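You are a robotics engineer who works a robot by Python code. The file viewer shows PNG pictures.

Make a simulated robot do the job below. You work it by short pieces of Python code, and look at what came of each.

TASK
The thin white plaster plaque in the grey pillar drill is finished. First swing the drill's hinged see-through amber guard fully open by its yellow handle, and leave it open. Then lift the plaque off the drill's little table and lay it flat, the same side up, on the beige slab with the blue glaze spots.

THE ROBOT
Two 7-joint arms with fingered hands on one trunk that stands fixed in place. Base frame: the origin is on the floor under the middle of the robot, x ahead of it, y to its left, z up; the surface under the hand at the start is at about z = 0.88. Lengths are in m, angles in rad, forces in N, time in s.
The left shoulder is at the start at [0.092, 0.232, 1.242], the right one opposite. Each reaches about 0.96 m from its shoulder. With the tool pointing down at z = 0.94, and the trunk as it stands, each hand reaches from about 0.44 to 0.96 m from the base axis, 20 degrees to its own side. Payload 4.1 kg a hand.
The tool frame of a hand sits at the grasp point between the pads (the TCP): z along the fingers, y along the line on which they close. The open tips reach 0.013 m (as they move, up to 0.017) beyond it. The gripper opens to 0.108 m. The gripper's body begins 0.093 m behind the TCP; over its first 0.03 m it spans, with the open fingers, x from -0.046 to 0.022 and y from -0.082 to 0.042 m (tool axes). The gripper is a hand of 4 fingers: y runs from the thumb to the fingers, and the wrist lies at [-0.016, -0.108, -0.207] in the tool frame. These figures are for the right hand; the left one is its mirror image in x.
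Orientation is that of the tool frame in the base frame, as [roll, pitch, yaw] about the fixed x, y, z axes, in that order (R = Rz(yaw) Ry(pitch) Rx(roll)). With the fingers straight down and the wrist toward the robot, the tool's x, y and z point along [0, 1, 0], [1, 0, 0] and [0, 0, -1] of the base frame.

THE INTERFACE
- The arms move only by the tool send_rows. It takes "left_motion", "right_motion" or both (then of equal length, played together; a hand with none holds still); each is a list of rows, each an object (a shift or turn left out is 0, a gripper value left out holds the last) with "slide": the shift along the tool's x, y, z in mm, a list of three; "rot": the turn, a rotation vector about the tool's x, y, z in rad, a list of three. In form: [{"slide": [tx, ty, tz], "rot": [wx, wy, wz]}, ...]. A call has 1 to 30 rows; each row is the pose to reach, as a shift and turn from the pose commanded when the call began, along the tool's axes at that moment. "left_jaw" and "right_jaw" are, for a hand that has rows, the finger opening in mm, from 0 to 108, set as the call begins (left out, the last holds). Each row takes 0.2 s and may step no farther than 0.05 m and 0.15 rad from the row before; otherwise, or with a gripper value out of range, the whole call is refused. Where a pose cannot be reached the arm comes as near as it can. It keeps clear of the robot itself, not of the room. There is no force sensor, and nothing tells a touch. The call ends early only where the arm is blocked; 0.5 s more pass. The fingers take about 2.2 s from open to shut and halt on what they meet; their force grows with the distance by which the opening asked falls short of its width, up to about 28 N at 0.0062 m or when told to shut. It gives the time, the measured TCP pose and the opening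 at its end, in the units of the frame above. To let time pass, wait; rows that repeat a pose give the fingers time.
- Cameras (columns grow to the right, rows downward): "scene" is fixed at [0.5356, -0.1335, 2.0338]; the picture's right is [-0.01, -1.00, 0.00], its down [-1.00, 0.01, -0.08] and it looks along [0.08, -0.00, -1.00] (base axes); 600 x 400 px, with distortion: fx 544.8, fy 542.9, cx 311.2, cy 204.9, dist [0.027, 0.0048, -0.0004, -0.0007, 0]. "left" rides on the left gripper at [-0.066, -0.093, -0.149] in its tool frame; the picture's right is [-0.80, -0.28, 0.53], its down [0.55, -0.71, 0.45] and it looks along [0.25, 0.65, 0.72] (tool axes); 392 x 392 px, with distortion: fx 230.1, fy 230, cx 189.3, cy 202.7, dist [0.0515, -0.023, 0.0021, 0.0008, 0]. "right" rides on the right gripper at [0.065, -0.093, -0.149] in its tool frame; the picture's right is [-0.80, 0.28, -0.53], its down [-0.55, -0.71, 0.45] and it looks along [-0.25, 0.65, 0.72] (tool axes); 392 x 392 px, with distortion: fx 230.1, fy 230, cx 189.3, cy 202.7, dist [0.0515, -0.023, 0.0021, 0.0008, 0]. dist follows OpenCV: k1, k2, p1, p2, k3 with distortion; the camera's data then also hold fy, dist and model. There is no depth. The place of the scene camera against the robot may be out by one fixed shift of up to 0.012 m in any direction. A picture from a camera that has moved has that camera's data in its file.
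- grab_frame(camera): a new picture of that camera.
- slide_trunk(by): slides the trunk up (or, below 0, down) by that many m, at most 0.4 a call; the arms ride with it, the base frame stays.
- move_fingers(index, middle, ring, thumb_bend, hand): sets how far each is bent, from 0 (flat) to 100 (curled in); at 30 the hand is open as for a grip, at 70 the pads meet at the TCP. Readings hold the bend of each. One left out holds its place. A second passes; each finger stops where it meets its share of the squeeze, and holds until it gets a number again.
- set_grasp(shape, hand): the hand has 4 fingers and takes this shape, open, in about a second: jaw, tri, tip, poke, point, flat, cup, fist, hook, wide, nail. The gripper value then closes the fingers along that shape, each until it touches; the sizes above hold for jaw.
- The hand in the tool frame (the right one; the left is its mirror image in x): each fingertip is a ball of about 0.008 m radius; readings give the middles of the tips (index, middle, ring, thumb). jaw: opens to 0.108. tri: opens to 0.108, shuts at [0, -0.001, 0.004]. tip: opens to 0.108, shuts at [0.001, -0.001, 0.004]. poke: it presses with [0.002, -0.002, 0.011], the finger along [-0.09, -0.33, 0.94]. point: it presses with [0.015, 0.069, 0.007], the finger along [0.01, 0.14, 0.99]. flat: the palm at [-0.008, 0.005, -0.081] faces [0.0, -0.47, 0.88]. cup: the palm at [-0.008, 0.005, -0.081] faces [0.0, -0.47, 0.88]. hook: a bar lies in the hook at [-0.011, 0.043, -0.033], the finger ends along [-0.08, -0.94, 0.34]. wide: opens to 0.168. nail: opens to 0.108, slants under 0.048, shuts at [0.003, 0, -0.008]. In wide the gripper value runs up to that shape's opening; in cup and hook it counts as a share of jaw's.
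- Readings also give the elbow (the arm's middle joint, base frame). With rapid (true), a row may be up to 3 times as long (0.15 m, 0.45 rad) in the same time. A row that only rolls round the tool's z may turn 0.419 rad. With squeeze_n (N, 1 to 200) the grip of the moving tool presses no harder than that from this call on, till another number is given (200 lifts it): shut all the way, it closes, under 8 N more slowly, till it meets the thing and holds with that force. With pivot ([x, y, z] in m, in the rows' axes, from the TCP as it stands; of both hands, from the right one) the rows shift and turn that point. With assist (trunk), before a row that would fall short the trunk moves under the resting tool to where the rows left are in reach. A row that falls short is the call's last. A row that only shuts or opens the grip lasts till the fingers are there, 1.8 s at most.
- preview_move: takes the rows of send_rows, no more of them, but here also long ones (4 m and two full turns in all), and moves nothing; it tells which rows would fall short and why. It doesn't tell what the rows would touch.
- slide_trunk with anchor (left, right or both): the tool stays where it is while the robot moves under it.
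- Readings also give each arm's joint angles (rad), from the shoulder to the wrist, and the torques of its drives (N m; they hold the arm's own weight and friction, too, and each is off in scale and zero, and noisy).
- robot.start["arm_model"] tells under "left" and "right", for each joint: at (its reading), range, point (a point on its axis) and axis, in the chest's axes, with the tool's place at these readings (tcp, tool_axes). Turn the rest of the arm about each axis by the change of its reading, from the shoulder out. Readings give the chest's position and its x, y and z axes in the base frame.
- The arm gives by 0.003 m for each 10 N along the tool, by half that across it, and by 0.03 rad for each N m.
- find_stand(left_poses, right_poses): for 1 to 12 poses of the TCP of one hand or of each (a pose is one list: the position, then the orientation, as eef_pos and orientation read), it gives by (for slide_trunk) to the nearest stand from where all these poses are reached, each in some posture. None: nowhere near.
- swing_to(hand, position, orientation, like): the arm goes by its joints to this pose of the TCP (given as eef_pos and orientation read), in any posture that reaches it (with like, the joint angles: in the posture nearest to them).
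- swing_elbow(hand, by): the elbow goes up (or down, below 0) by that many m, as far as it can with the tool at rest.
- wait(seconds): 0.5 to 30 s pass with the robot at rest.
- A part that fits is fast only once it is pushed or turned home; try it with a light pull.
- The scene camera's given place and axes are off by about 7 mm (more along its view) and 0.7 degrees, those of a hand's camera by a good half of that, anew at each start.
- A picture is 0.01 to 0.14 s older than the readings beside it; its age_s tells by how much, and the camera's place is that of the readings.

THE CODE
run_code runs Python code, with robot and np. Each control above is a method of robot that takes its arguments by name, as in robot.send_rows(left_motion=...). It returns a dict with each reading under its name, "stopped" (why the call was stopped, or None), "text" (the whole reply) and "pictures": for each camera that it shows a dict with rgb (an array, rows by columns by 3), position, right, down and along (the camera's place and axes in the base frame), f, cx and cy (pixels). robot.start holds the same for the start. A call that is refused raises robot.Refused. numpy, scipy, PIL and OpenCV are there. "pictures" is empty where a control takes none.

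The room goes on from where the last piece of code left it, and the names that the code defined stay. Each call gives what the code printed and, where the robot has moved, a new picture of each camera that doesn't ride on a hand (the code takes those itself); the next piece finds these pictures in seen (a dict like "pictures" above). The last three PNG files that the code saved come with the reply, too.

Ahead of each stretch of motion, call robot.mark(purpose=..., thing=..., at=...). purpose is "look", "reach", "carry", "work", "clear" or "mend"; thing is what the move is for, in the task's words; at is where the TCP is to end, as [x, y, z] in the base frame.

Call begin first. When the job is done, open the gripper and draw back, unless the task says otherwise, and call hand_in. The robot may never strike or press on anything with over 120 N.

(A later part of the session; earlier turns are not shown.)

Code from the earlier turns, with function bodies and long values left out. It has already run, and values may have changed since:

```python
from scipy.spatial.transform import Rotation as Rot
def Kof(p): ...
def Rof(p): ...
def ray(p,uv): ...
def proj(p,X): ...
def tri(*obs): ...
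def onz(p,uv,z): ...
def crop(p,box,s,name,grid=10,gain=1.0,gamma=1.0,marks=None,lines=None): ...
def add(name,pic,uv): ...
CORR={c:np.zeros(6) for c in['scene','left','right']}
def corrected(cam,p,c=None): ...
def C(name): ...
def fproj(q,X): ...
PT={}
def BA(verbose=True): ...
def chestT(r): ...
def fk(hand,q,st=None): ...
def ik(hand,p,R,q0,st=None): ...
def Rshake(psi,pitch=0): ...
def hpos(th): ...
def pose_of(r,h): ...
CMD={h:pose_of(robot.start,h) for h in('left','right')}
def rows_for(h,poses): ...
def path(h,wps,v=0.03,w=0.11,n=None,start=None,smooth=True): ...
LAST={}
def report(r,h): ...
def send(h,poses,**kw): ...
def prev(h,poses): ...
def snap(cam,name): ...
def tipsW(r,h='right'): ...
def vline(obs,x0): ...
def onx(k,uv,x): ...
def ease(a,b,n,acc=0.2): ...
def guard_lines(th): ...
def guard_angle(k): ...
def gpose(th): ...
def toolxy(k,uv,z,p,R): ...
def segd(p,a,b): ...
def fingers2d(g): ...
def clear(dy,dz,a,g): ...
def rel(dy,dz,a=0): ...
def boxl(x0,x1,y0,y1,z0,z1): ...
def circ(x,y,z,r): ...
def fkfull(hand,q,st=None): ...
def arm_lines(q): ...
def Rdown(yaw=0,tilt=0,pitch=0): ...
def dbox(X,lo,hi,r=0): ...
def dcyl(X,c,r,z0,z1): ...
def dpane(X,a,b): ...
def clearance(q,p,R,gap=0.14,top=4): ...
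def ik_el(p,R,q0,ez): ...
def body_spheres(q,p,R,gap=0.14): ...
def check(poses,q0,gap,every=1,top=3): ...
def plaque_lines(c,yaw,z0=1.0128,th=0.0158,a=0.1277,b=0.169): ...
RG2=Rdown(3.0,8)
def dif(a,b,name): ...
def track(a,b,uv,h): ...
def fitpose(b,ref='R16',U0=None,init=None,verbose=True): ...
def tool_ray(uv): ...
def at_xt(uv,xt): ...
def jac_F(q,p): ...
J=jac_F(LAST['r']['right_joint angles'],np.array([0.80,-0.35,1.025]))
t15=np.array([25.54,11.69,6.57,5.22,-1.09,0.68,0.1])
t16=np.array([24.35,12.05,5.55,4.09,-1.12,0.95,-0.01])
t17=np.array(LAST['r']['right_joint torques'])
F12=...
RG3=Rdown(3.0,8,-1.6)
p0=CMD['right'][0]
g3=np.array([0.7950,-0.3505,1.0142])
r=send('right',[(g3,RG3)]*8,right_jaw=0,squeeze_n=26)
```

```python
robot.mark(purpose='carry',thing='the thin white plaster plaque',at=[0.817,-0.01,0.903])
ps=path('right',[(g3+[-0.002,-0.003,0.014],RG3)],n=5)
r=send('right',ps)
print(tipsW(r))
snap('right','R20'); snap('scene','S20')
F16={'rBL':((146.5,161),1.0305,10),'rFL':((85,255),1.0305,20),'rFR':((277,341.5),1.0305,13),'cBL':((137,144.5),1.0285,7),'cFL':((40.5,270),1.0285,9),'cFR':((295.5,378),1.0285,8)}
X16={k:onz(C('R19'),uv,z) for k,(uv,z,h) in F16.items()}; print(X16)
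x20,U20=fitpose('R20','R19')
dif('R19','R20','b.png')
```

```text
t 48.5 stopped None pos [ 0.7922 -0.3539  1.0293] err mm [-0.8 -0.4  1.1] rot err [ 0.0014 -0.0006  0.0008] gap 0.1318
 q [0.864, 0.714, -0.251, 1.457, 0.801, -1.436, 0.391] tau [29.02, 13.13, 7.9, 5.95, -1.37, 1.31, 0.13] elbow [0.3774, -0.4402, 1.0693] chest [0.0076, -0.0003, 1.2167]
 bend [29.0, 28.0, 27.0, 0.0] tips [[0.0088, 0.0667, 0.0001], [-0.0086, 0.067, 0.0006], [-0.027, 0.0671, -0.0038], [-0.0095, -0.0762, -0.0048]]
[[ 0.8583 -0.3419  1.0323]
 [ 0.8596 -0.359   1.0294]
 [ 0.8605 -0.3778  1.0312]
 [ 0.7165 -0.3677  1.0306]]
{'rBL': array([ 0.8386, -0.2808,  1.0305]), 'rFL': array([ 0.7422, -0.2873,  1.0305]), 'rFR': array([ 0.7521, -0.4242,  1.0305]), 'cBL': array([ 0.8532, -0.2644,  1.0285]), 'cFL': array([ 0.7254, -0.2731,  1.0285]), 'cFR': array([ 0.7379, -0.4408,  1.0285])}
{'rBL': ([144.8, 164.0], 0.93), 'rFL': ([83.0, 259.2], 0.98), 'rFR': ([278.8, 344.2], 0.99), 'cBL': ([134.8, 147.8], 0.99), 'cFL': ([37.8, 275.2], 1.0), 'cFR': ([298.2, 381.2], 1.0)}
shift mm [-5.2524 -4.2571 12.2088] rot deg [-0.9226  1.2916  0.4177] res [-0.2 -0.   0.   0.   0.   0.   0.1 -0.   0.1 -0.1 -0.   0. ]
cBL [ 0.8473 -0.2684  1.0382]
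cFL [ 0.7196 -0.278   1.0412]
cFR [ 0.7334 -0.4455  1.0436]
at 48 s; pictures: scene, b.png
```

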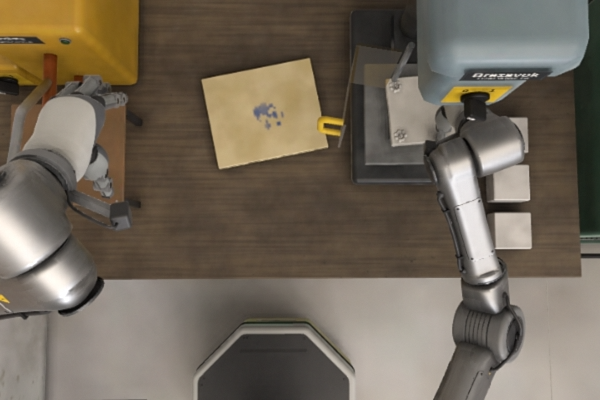

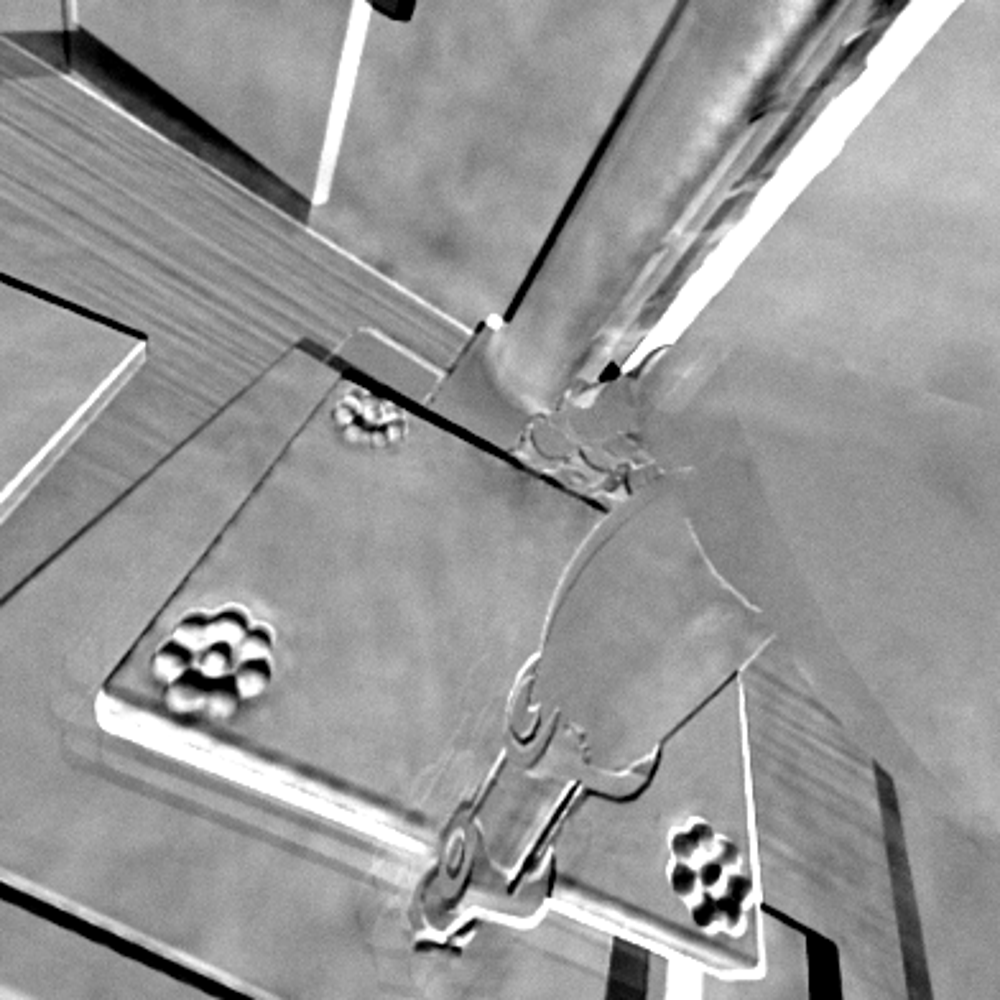

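```python
r=robot.wait(seconds=1.0); LAST['r']=r; report(r,'right')
snap('right','R21')
x21,U21=fitpose('R21','R19')
print({k:np.array(U21[k])-U20[k] for k in U21})
def plaque_in_tool(x,r):
    p,R=pose_of(r,'right'); cen=np.array([0.803,-0.35,1.0285])
    c0=(X16['rBL']+X16['rFR'])/2; c0[2]=1.0128
    d=X16['rFR']-X16['rFL']; yaw=np.arctan2(d[0],-d[1])
    Rp=Rot.from_rotvec(x[3:]).as_matrix()@Rot.from_euler('z',yaw).as_matrix()
    cp=cen+x[:3]+Rot.from_rotvec(x[3:]).apply(c0-cen)
    print('plaque bottom centre',cp,'rpy',Rot.from_matrix(Rp).as_euler('xyz',degrees=True))
    return R.T@(cp-p),R.T@Rp
cT,RT=plaque_in_tool(x21,r); print(cT)
SLAB=(PT['slab_BR']+PT['slab_FR']+PT['slab_BL']+PT['slab_FL'])/4; print(SLAB)
def tool_for(c,yaw):
    R=Rot.from_euler('z',yaw,degrees=True).as_matrix()@RT.T
    return np.array(c)-R@cT,R
pl=tool_for([SLAB[0],SLAB[1]+0.006,SLAB[2]],6)
print(pl)
p0=CMD['right'][0]; Rp_=pl[1]
W=[(np.array([0.70,-0.358,1.032]),RG3),(np.array([0.605,-0.33,1.02]),RG3),(np.array([0.585,-0.21,0.98]),Rp_),(np.array([0.62,-0.07,0.945]),Rp_),(np.array([0.72,-0.02,0.93]),Rp_),(pl[0]+[0,0,0.018],Rp_)]
ps=path('right',W,v=0.022)
print(len(ps))
check(ps,r['right_joint angles'],0.13,2)
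prev('right',ps[::2][-29:])
```

```text
t 49.5 stopped None pos [ 0.7923 -0.3537  1.0293] err mm [-0.7 -0.2  1.1] rot err [ 0.0014 -0.0006  0.0008] gap 0.1321
 q [0.864, 0.712, -0.251, 1.457, 0.801, -1.436, 0.391] tau [28.55, 13.43, 7.9, 6.05, -1.33, 1.31, 0.15] elbow [0.3774, -0.4402, 1.0693] chest [0.0076, -0.0003, 1.2167]
 bend [29.0, 28.0, 27.0, 0.0] tips [[0.0088, 0.0667, 0.0001], [-0.0086, 0.067, 0.0006], [-0.0272, 0.0671, -0.0026], [-0.0089, -0.078, -0.0043]]
{'rBL': ([145.0, 163.0], 0.92), 'rFL': ([83.0, 258.2], 0.97), 'rFR': ([277.0, 345.0], 0.99), 'cBL': ([135.0, 146.5], 0.98), 'cFL': ([37.0, 274.5], 0.99), 'cFR': ([295.5, 381.8], 1.0)}
shift mm [-5.4302 -3.9636 12.0177] rot deg [0.6292 1.6873 0.4469] res [-0.2 -0.   0.   0.2 -0.1  0.   0.1 -0.1  0.1 -0.2  0.1  0. ]
cBL [ 0.8471 -0.268   1.04  ]
cFL [ 0.7194 -0.2777  1.0437]
cFR [ 0.7332 -0.4453  1.0414]
{'rBL': array([ 0.25, -1.  ]), 'rFL': array([ 0., -1.]), 'rFR': array([-1.75,  0.75]), 'cBL': array([ 0.25, -1.25]), 'cFL': array([-0.75, -0.75]), 'cFR': array([-2.75,  0.5 ])}
plaque bottom centre [ 0.7895 -0.3563  1.025 ] rpy [0.756  1.6345 4.5973]
[-0.0031 -0.003   0.0038]
[ 0.8168 -0.0264  0.8954]
(array([ 0.8194, -0.0176,  0.8997]), array([[-0.081 ,  0.9956,  0.047 ],
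       [ 0.9884,  0.0742,  0.1322],
       [ 0.1282,  0.0572, -0.9901]]))
39
0 [ 0.792 -0.354  1.028] [ 0.86  0.71 -0.25  1.44  0.8  -1.43  0.38] 0.0 [ 0.38 -0.44  1.07] [('palm-bit', 0.009), ('thumb-bit', 0.018), ('index-bit', 0.028)]
2 [ 0.78  -0.355  1.03 ] [ 0.84  0.72 -0.24  1.49  0.81 -1.45  0.4 ] 0.0 [ 0.37 -0.44  1.07] [('palm-bit', 0.01), ('index-bit', 0.019), ('thumb-bit', 0.026)]
4 [ 0.758 -0.357  1.031] [ 0.78  0.75 -0.21  1.59  0.81 -1.49  0.43] 0.0 [ 0.35 -0.46  1.06] [('index-bit', 0.009), ('palm-bit', 0.01), ('thumb-bit', 0.044)]
6 [ 0.724 -0.358  1.032] [ 0.71  0.77 -0.17  1.73  0.82 -1.53  0.48] 0.0 [ 0.33 -0.47  1.04] [('index-bit', 0.018), ('palm-bit', 0.027), ('palm-chuck', 0.052)]
8 [ 0.68  -0.357  1.031] [ 0.61  0.8  -0.12  1.9   0.84 -1.59  0.53] 0.0 [ 0.3  -0.49  1.03] [('index-bit', 0.048), ('palm-bit', 0.065), ('palm-chuck', 0.074)]
10 [ 0.631 -0.345  1.026] [ 0.51  0.81 -0.08  2.08  0.84 -1.65  0.61] 0.0 [ 0.27 -0.5   1.01] [('index-bit', 0.089), ('ring-bit', 0.109), ('palm-bit', 0.11)]
12 [ 0.603 -0.327  1.019] [ 0.46  0.79 -0.09  2.19  0.81 -1.68  0.66] 0.0 [ 0.26 -0.49  1.  ] [('index-bit', 0.117), ('ring-bit', 0.13), ('palm-bit', 0.136)]
14 [ 0.593 -0.293  1.007] [ 0.45  0.75 -0.16  2.25  0.73 -1.69  0.72] 0.0 [ 0.26 -0.48  0.98] [('index-pane', 0.114), ('palm-pane', 0.129), ('index-handle', 0.136)]
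16 [ 0.587 -0.246  0.991] [ 0.46  0.68 -0.27  2.29  0.62 -1.7   0.78] 0.0 [ 0.27 -0.46  0.97] [('index-pane', 0.089), ('palm-pane', 0.1), ('index-handle', 0.12)]
18 [ 0.585 -0.201  0.977] [ 0.49  0.61 -0.38  2.3   0.51 -1.72  0.83] 0.0 [ 0.28 -0.43  0.95] [('index-pane', 0.08), ('palm-pane', 0.084), ('ring-pane', 0.1)]
20 [ 0.591 -0.156  0.966] [ 0.53  0.54 -0.49  2.26  0.42 -1.73  0.88] 0.0 [ 0.29 -0.4   0.95] [('palm-pane', 0.081), ('ring-pane', 0.083), ('index-pane', 0.084)]
22 [ 0.602 -0.111  0.955] [ 0.58  0.46 -0.58  2.18  0.35 -1.72  0.92] 0.0 [ 0.31 -0.37  0.94] [('palm-pane', 0.077), ('ring-pane', 0.081), ('index-pane', 0.101)]
24 [ 0.617 -0.075  0.946] [ 0.62  0.39 -0.64  2.09  0.3  -1.69  0.94] 0.0 [ 0.33 -0.34  0.94] [('palm-pane', 0.086), ('ring-pane', 0.093), ('palm-handle', 0.117)]
26 [ 0.643 -0.049  0.94 ] [ 0.68  0.35 -0.67  1.97  0.28 -1.64  0.95] 0.0 [ 0.34 -0.32  0.95] [('palm-pane', 0.096), ('ring-pane', 0.105), ('palm-handle', 0.116)]
28 [ 0.686 -0.027  0.934] [ 0.75  0.3  -0.67  1.79  0.29 -1.55  0.93] 0.0 [ 0.37 -0.3   0.97] [('wrist-handle', 0.103), ('flange-pane', 0.104), ('palm-pane', 0.105)]
30 [ 0.73  -0.02   0.929] [ 0.83  0.28 -0.67  1.62  0.32 -1.45  0.9 ] 0.0 [ 0.38 -0.28  0.99] [('wrist-handle', 0.067), ('wrist-pane', 0.078), ('flange-handle', 0.085)]
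32 [ 0.768 -0.018  0.924] [ 0.89  0.26 -0.67  1.45  0.35 -1.35  0.86] 0.0 [ 0.4  -0.27  1.  ] [('wrist-handle', 0.038), ('wrist-pane', 0.059), ('flange-handle', 0.064)]
34 [ 0.796 -0.018  0.92 ] [ 0.94  0.24 -0.67  1.32  0.38 -1.28  0.83] 0.0 [ 0.41 -0.26  1.02] [('wrist-handle', 0.022), ('flange-handle', 0.049), ('wrist-pane', 0.051)]
36 [ 0.814 -0.018  0.918] [ 0.98  0.23 -0.67  1.23  0.4  -1.23  0.81] 0.0 [ 0.42 -0.25  1.03] [('wrist-handle', 0.017), ('flange-handle', 0.042), ('wrist-pane', 0.05)]
38 [ 0.819 -0.018  0.918] [ 0.99  0.23 -0.67  1.2   0.41 -1.21  0.8 ] 0.0 [ 0.42 -0.25  1.04] [('wrist-handle', 0.016), ('flange-handle', 0.041), ('wrist-pane', 0.051)]
every row is in reach
right fingertips at the last pose, as now bent (base frame): [[0.884, -0.002, 0.924], [0.886, -0.02, 0.922], [0.887, -0.038, 0.921], [0.742, -0.032, 0.918]]
at 49 s; pictures: scene
```

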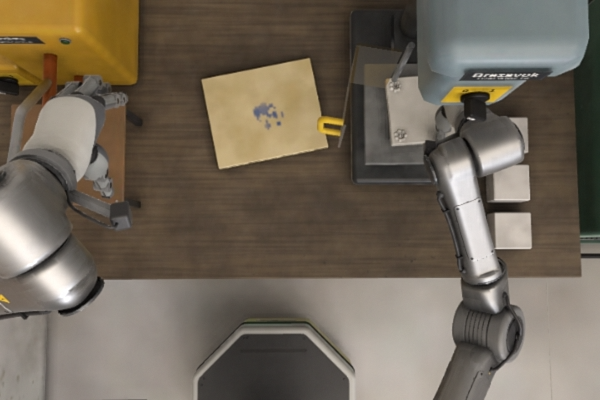

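```python
def tool_for(c,yaw,pitch=0):
    R=Rot.from_euler('xyz',[0,pitch,yaw],degrees=True).as_matrix()@RT.T
    return np.array(c)-R@cT,R
TGT=np.array([SLAB[0],SLAB[1]+0.004,SLAB[2]+0.0018])
pl=tool_for(TGT,3,1.6); Rp_=pl[1]
W=[(np.array([0.70,-0.36,1.031]),RG3),(np.array([0.615,-0.325,1.015]),RG3),(np.array([0.595,-0.21,0.97]),Rp_),(np.array([0.63,-0.08,0.94]),Rp_),(np.array([0.72,-0.025,0.925]),Rp_),(pl[0]+[0,0,0.014],Rp_)]
ps=path('right',W,v=0.022,n=30)
check(ps,r['right_joint angles'],0.13,4)
robot.mark(purpose='carry',thing='the thin white plaster plaque, to the beige slab',at=pl[0].tolist())
r=send('right',ps)
print(tipsW(r))
snap('right','R22'); snap('scene','S22')
x22,U22=None,None
U22={k:track('R19','R22',F16[k][0],F16[k][2]) for k in F16}; print({k:(v[0]-U21[k],round(v[1],2)) for k,v in U22.items()})
SL=[[PT[k] for k in('slab_BR','slab_FR','slab_FL','slab_BL','slab_BR')]]
crop(C('R22'),(0,0,392,392),3,'a.png',grid=20,gamma=0.8,marks=tipsW(r),lines=SL)
crop(C('S22'),(170,20,400,220),5,'b.png',gamma=0.9)
```

```text
0 [ 0.791 -0.354  1.028] [ 0.86  0.71 -0.25  1.45  0.8  -1.43  0.38] 0.0 [ 0.37 -0.44  1.07] [('palm-bit', 0.01), ('thumb-bit', 0.019), ('index-bit', 0.027)]
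4 [ 0.735 -0.36   1.031] [ 0.73  0.76 -0.19  1.68  0.82 -1.52  0.46] 0.0 [ 0.34 -0.47  1.05] [('index-bit', 0.014), ('palm-bit', 0.021), ('palm-chuck', 0.051)]
8 [ 0.627 -0.337  1.02 ] [ 0.5   0.79 -0.1   2.1   0.82 -1.65  0.62] 0.0 [ 0.27 -0.49  1.  ] [('index-bit', 0.095), ('ring-bit', 0.112), ('palm-bit', 0.113)]
12 [ 0.597 -0.249  0.983] [ 0.48  0.67 -0.28  2.25  0.6  -1.71  0.79] 0.0 [ 0.27 -0.45  0.97] [('index-pane', 0.089), ('palm-pane', 0.094), ('palm-handle', 0.117)]
16 [ 0.606 -0.138  0.953] [ 0.57  0.49 -0.53  2.17  0.37 -1.73  0.92] 0.0 [ 0.31 -0.38  0.95] [('palm-pane', 0.073), ('ring-pane', 0.077), ('index-pane', 0.083)]
20 [ 0.659 -0.051  0.933] [ 0.7   0.33 -0.66  1.9   0.28 -1.64  0.97] 0.0 [ 0.35 -0.31  0.96] [('palm-pane', 0.094), ('ring-pane', 0.104), ('flange-pane', 0.106)]
24 [ 0.761 -0.022  0.92 ] [ 0.89  0.26 -0.67  1.46  0.34 -1.4   0.91] 0.0 [ 0.4  -0.27  1.  ] [('wrist-handle', 0.043), ('wrist-pane', 0.063), ('flange-handle', 0.068)]
28 [ 0.817 -0.02   0.916] [ 1.    0.22 -0.67  1.18  0.4  -1.25  0.85] 0.0 [ 0.42 -0.24  1.04] [('wrist-handle', 0.019), ('flange-handle', 0.044), ('wrist-pane', 0.055)]
29 [ 0.82  -0.02   0.915] [ 1.01  0.22 -0.67  1.17  0.4  -1.24  0.85] 0.0 [ 0.42 -0.24  1.04] [('wrist-handle', 0.019), ('flange-handle', 0.043), ('wrist-pane', 0.055)]
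t 56.8 stopped None pos [ 0.8184 -0.0186  0.9162] err mm [-1.2956  1.1509  0.7587] rot err [ 0.0001  0.002  -0.0004] gap 0.1314
 q [1.0, 0.215, -0.667, 1.194, 0.389, -1.258, 0.853] tau [31.08, 5.01, 6.99, 6.98, -1.91, 1.16, 0.11] elbow [0.4232, -0.2399, 1.0359] chest [0.0072, 0.0007, 1.2173]
 bend [30.0, 28.0, 27.0, 0.0] tips [[0.0092, 0.0664, 0.0003], [-0.0092, 0.0661, 0.0002], [-0.0271, 0.0667, -0.0005], [-0.0089, -0.078, -0.0043]]
[[ 0.8845 -0.008   0.9189]
 [ 0.8847 -0.0263  0.9166]
 [ 0.8857 -0.0441  0.9151]
 [ 0.7406 -0.0297  0.9172]]
{'rBL': (array([0.  , 0.75]), 0.89), 'rFL': (array([-0.25,  1.5 ]), 0.96), 'rFR': (array([-2.25,  0.75]), 0.98), 'cBL': (array([0.  , 0.75]), 0.94), 'cFL': (array([0.  , 2.25]), 0.99), 'cFR': (array([-2.75,  0.5 ]), 0.99)}
at 57 s; pictures: scene, a.png, b.png
```

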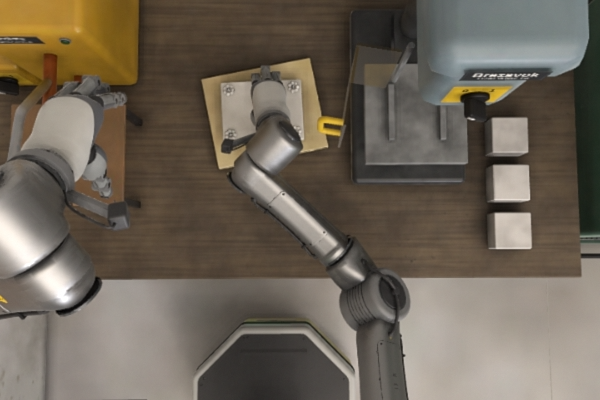

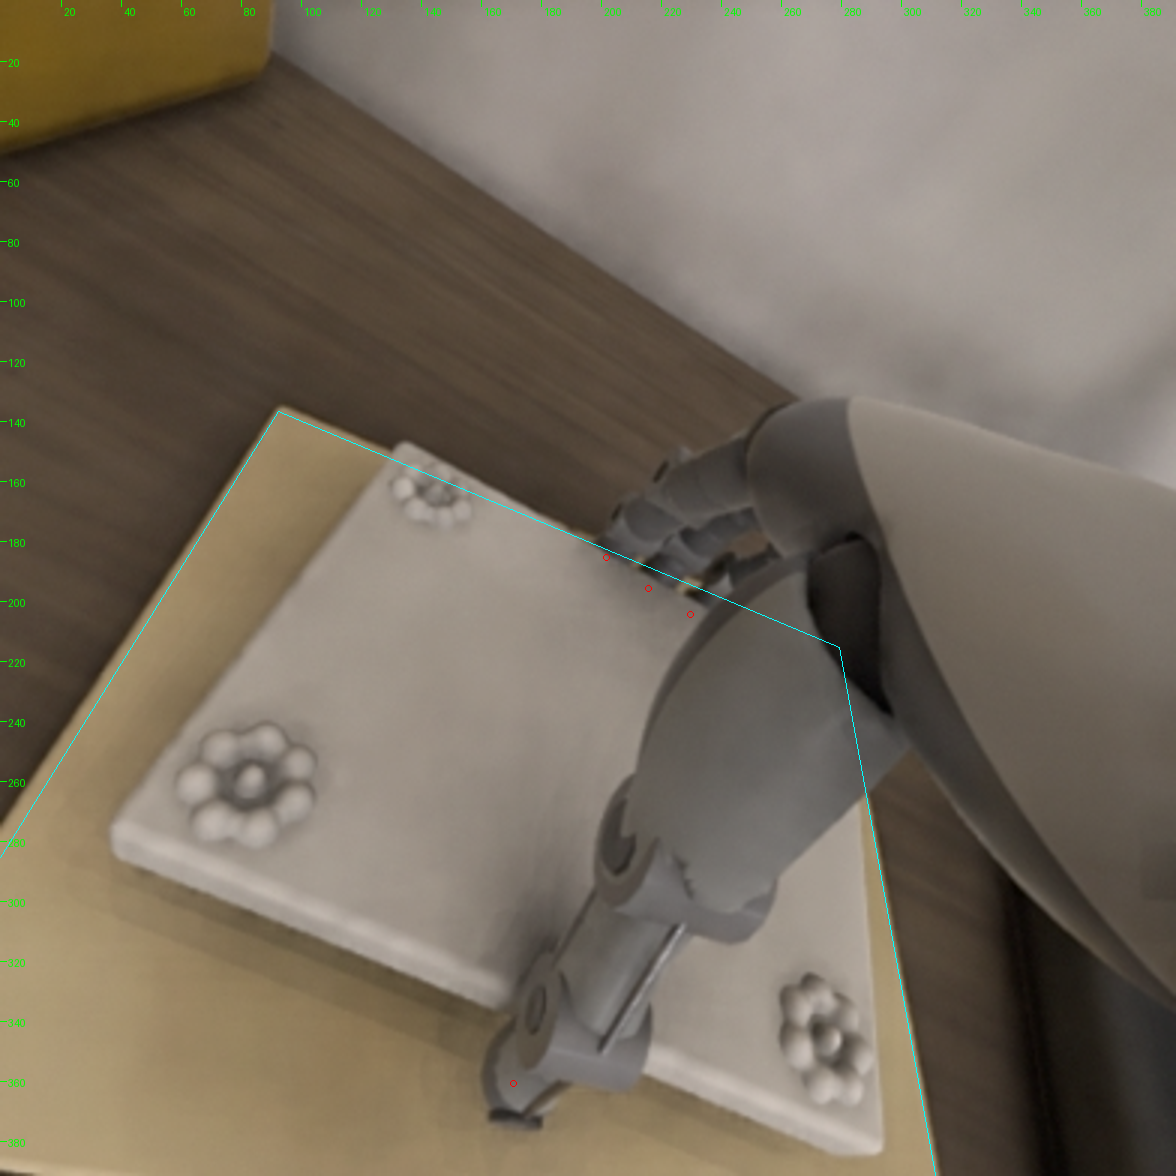

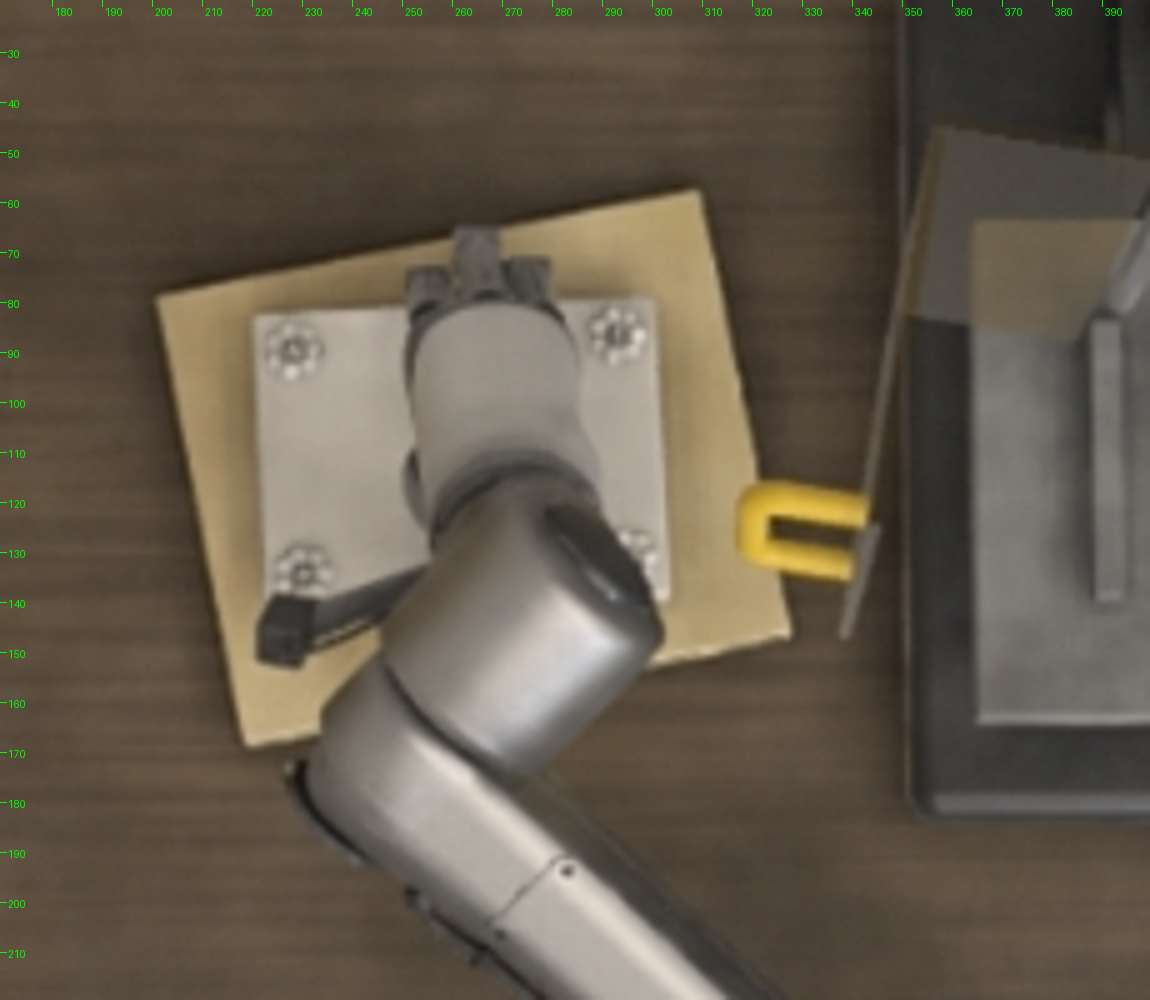

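```python
x22,U22=fitpose('R22','R19',init=np.array([0.025,0.333,-0.115,0,0.03,-0.02]))
cT,RT=plaque_in_tool(x22,r)
add('slab_BL','R22',(92.8,134.2)); add('slab_BR','R15',(57,129.5)); add('slab_BR','R10',(35,143)); 
old={k:v.copy() for k,v in CORR.items()}
BA(False)
print({k:PT[k] for k in PT if k.startswith('slab') or k=='spot'},CORR, PT['pl_FL'])
CORR.update(old)
```

```text
{'rBL': ([145.0, 163.8], 0.89), 'rFL': ([82.8, 259.8], 0.96), 'rFR': ([274.8, 345.8], 0.98), 'cBL': ([135.0, 147.2], 0.94), 'cFL': ([37.0, 276.8], 0.99), 'cFR': ([292.8, 382.2], 0.99)}
shift mm [  21.0975  329.6249 -102.5409] rot deg [ 0.1512  0.9868 -1.221 ] res [-0.3  0.   0.   0.4 -0.   0.1  0.1 -0.2  0.2 -0.5  0.1  0. ]
cBL [0.8761 0.0641 0.9253]
cFL [0.7482 0.0581 0.9275]
cFR [ 0.7571 -0.1097  0.9269]
plaque bottom centre [ 0.8162 -0.0227  0.9104] rpy [0.2116 0.9756 2.9204]
{'slab_BR': array([ 0.9384, -0.1231,  0.8951]), 'slab_FR': array([ 0.744 , -0.1619,  0.8953]), 'slab_BL': array([0.8923, 0.1117, 0.8955]), 'slab_FL': array([0.698 , 0.071 , 0.8953]), 'spot': array([ 0.794 , -0.0558,  0.8953])} {'scene': array([-0.0094,  0.0055, -0.0154,  0.0051, -0.0017,  0.0082]), 'left': array([-0.0018,  0.0018, -0.0003,  0.0052,  0.0024, -0.0022]), 'right': array([-0.0013,  0.0043, -0.006 , -0.0021,  0.003 , -0.0089])} [ 0.7549 -0.2193  1.0285]
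at 57 s; pictures: none, as the robot has not moved
```

```python
p0,R0_=CMD['right']
ps=[(p0+[0.001*min(1,d/10),-0.001*min(1,d/10),-d/1000],R0_) for d in (2,5.5,9,11.5,13.5,15,16,17)]
r=send('right',ps)
print(tipsW(r))
snap('right','R23')
x23,U23=fitpose('R23','R19',init=x22)
_=plaque_in_tool(x23,r)
crop(C('R23'),(0,100,330,392),3,'a.png',grid=20,gamma=0.8,marks=tipsW(r),lines=SL)
```

```text
t 58.9 stopped None pos [ 0.8201 -0.0185  0.9028] err mm [-0.5956  2.2509  4.3587] rot err [-0.0004 -0.0159  0.0013] gap 0.1313
 q [0.983, 0.209, -0.677, 1.175, 0.363, -1.215, 0.859] tau [24.4, 4.09, 4.75, 4.19, -0.88, 0.35, 0.16] elbow [0.4166, -0.2393, 1.0276] chest [0.0046, 0.0003, 1.2173]
 bend [30.0, 28.0, 27.0, 0.0] tips [[0.0092, 0.0664, 0.0003], [-0.0092, 0.0661, 0.0002], [-0.0268, 0.0657, -0.0014], [-0.0089, -0.078, -0.0043]]
[[ 0.8862 -0.0078  0.9067]
 [ 0.8864 -0.026   0.9044]
 [ 0.8864 -0.0437  0.9038]
 [ 0.7423 -0.0297  0.9024]]
{'rBL': ([145.0, 163.8], 0.85), 'rFL': ([82.8, 260.0], 0.96), 'rFR': ([274.8, 346.2], 0.98), 'cBL': ([136.0, 146.2], 0.92), 'cFL': ([37.5, 276.2], 0.98), 'cFR': ([293.0, 382.5], 0.98)}
shift mm [  22.2552  328.5475 -115.4373] rot deg [-0.0661 -0.4939 -1.3005] res [ 0.1 -0.2  0.   0.2  0.  -0.1 -0.3  0.2  0.  -0.2 -0.1  0.1]
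cBL [0.8773 0.0629 0.9134]
cFL [0.7494 0.0571 0.9123]
cFR [ 0.7581 -0.1107  0.9126]
plaque bottom centre [ 0.8177 -0.0238  0.8973] rpy [-0.096  -0.4889  2.8395]
at 59 s; pictures: scene, a.png
```

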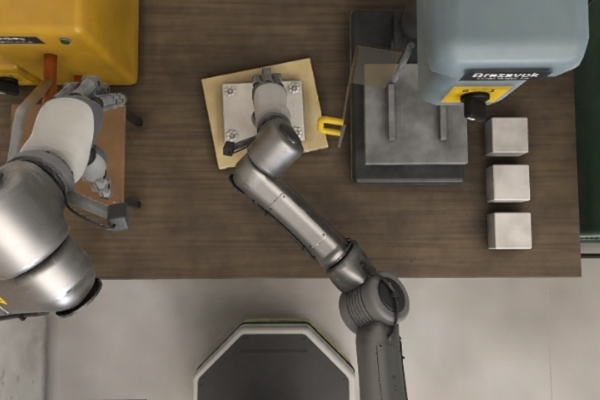

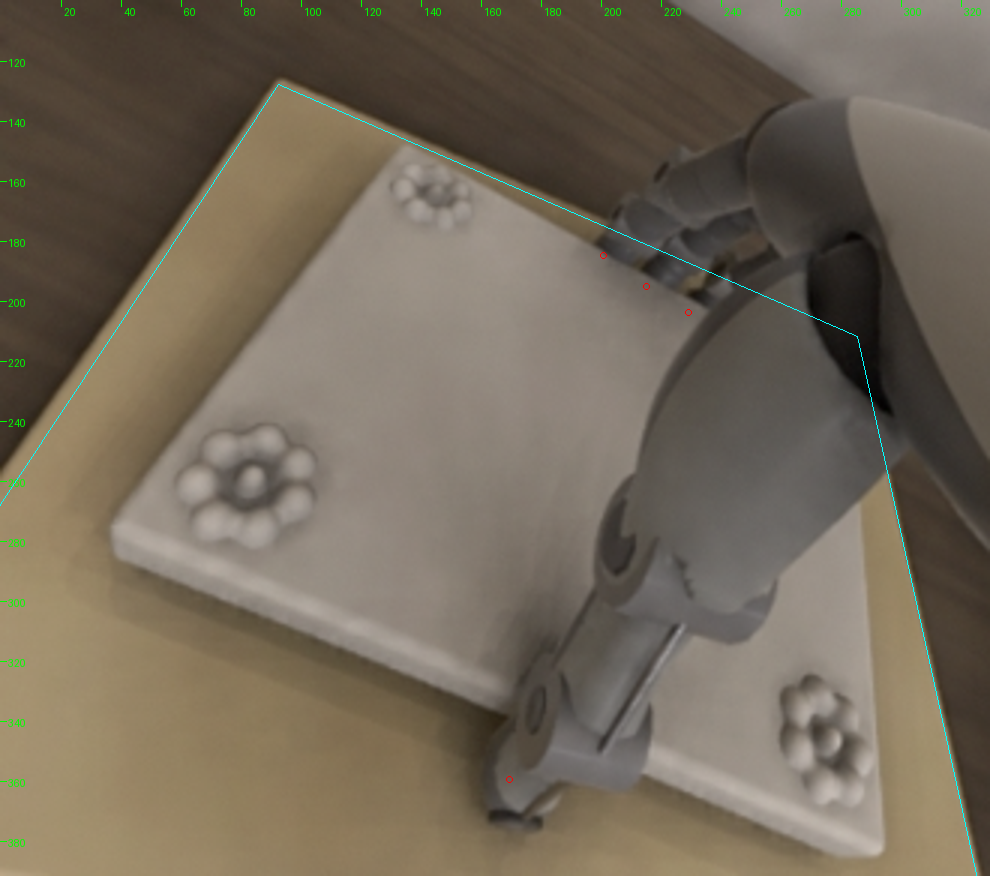

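```python
p0,R0_=CMD['right']
endp=np.array([0.63,-0.03,1.02])
robot.mark(purpose='clear',thing='the thin white plaster plaque',at=endp.tolist())
r=send('right',[(p0,R0_)],right_jaw=150)
print(tipsW(r))
ps=path('right',[(p0+[-0.002,0.006,0.035],R0_),(np.array([0.76,-0.005,0.975]),R0_),(endp,R0_)],v=0.026)
check(ps,r['right_joint angles'],0.15,2)
assert r['right_finger_gap']>0.143
r=send('right',ps)
snap('right','R24'); snap('scene','S24')
print(guard_angle('S24'))
crop(C('R24'),(0,0,392,392),3,'a.png',grid=20,gamma=0.8,lines=plaque_lines([0.8177,-0.0238],2.8,z0=0.8954))
crop(C('S24'),(180,0,560,280),3,'b.png',gamma=0.9,lines=guard_lines(100.5))
```

```text
t 60.6 stopped None pos [ 0.8202 -0.0187  0.9007] err mm [-0.4956  2.0509  2.2587] rot err [ 0.0001  0.002  -0.0014] gap 0.1503
 q [0.988, 0.206, -0.674, 1.162, 0.382, -1.223, 0.848] tau [27.23, 4.01, 5.28, 5.04, -1.5, 0.73, 0.05] elbow [0.4169, -0.2405, 1.0296] chest [0.0058, -0.0001, 1.2184]
 bend [19.0, 19.0, 17.0, 0.0] tips [[0.0089, 0.0823, -0.0101], [-0.0102, 0.0828, -0.0095], [-0.0287, 0.0833, -0.014], [-0.0099, -0.0835, -0.0123]]
[[ 0.902  -0.0095  0.9141]
 [ 0.903  -0.0283  0.9111]
 [ 0.9038 -0.0472  0.9132]
 [ 0.7367 -0.0318  0.9093]]
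0 [ 0.821 -0.02   0.904] [ 1.    0.2  -0.67  1.14  0.39 -1.21  0.84] 0.0 [ 0.42 -0.24  1.03] [('wrist-handle', 0.024), ('flange-handle', 0.048), ('wrist-pane', 0.055)]
2 [ 0.816 -0.013  0.941] [ 1.03  0.21 -0.65  1.2   0.4  -1.29  0.85] 0.0 [ 0.43 -0.24  1.05] [('wrist-handle', 0.021), ('flange-handle', 0.044), ('wrist-pane', 0.062)]
4 [ 0.769 -0.005  0.971] [ 0.98  0.23 -0.64  1.44  0.37 -1.47  0.91] 0.0 [ 0.42 -0.25  1.03] [('wrist-handle', 0.047), ('flange-handle', 0.063), ('wrist-pane', 0.075)]
6 [ 0.723 -0.007  0.992] [ 0.93  0.25 -0.63  1.64  0.36 -1.62  0.95] 0.0 [ 0.41 -0.26  1.02] [('flange-handle', 0.077), ('wrist-handle', 0.079), ('palm-handle', 0.08)]
8 [ 0.676 -0.016  1.01 ] [ 0.87  0.27 -0.62  1.84  0.35 -1.76  0.99] 0.0 [ 0.4  -0.27  1.  ] [('palm-handle', 0.073), ('ring-handle', 0.082), ('palm-pane', 0.098)]
10 [ 0.635 -0.028  1.019] [ 0.83  0.28 -0.61  2.    0.34 -1.87  1.01] 0.0 [ 0.39 -0.28  0.99] [('palm-handle', 0.077), ('ring-handle', 0.082), ('palm-pane', 0.093)]
11 [ 0.63 -0.03  1.02] [ 0.82  0.28 -0.61  2.02  0.34 -1.88  1.01] 0.0 [ 0.38 -0.29  0.99] [('palm-handle', 0.079), ('ring-handle', 0.083), ('palm-pane', 0.094)]
t 63.4 stopped None pos [ 0.628  -0.0286  1.0229] err mm [-2.   1.4  2.9] rot err [ 0.0012 -0.003  -0.    ] gap 0.1502
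 q [0.831, 0.29, -0.618, 2.04, 0.349, -1.901, 1.035] tau [22.35, 2.28, 6.02, 3.71, -1.27, 0.48, 0.03] elbow [0.3882, -0.287, 0.9914] chest [0.0055, -0.0004, 1.2181]
 bend [19.0, 19.0, 17.0, 0.0] tips [[0.0089, 0.0823, -0.0101], [-0.0102, 0.0828, -0.0095], [-0.0287, 0.0833, -0.014], [-0.0099, -0.0835, -0.0123]]
((np.float64(2.303424953689146), np.float64(99.25)), 248)
at 63 s; pictures: scene, a.png, b.png
```

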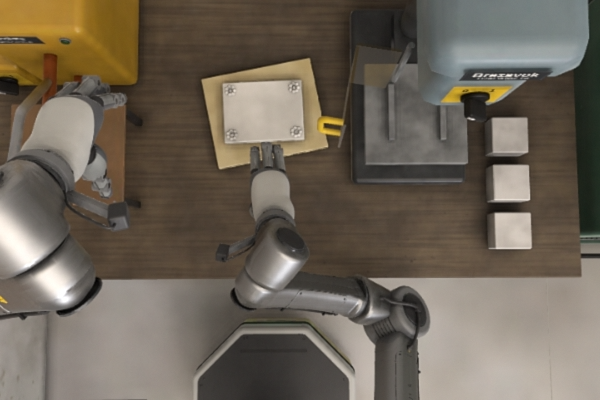

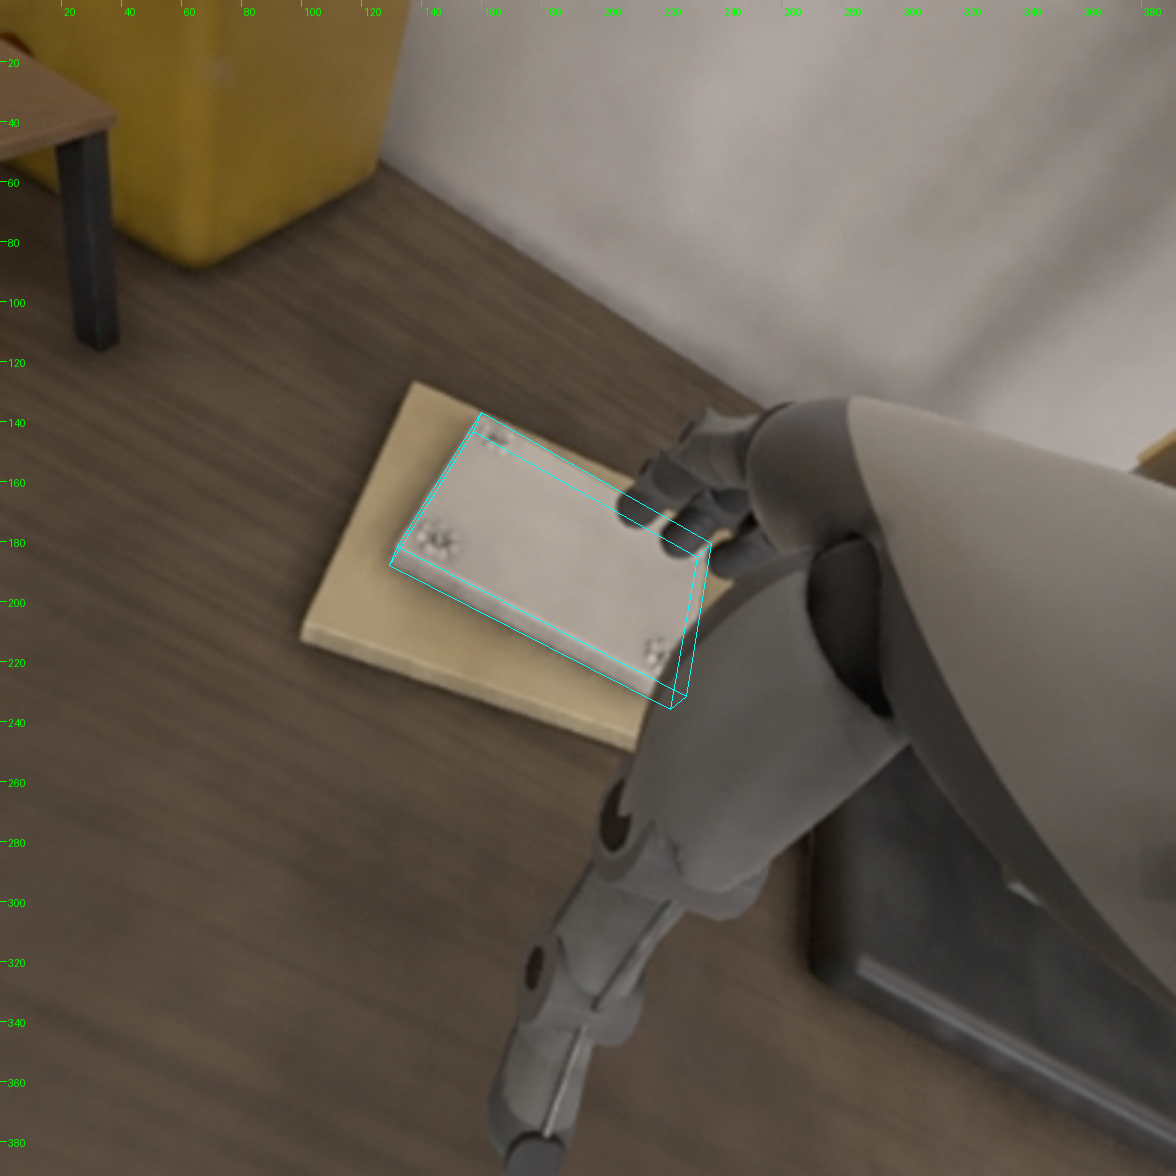

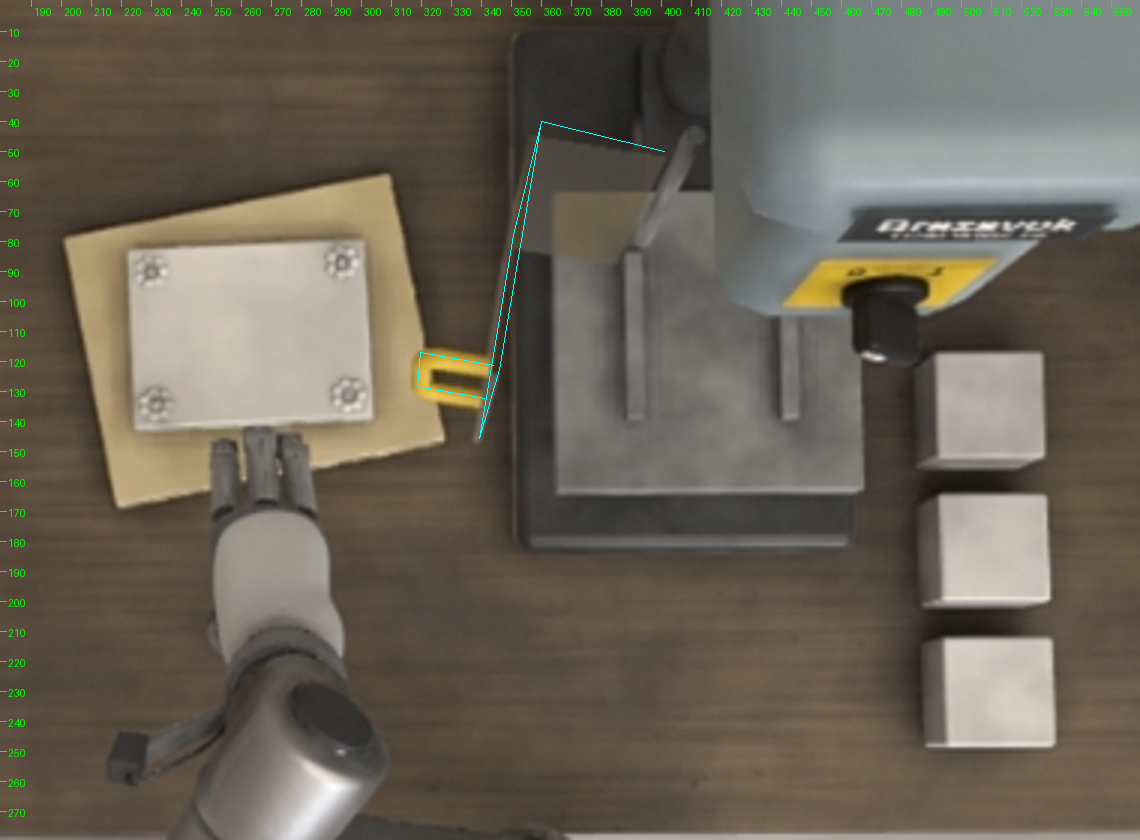

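```python
print(guard_angle('S8'),guard_angle('S24'))
print('handle',track('S7','S24',(340,122),5),track('S8','S24',(330,126),12))
print('knob',track('S0','S24',(474,104),12),'cubes',track('S0','S24',(507,136),22),track('S0','S24',(508,183),20),'slab',track('S0','S24',(306,62),8))
```

```text
((np.float64(2.231799993899995), np.float64(99.0)), 242) ((np.float64(2.303424953689146), np.float64(99.25)), 248)
handle (array([340.5, 122.5]), 0.996501624584198) (array([330., 126.]), 0.9981436133384705)
knob (array([474., 104.]), 0.9911859035491943) cubes (array([507., 136.]), 0.9993472695350647) (array([508., 183.]), 0.9988614916801453) slab (array([306.,  62.]), 0.9991794228553772)
at 63 s; pictures: none, as the robot has not moved
```

Request:
hand_in()

```text
Handed in.
```

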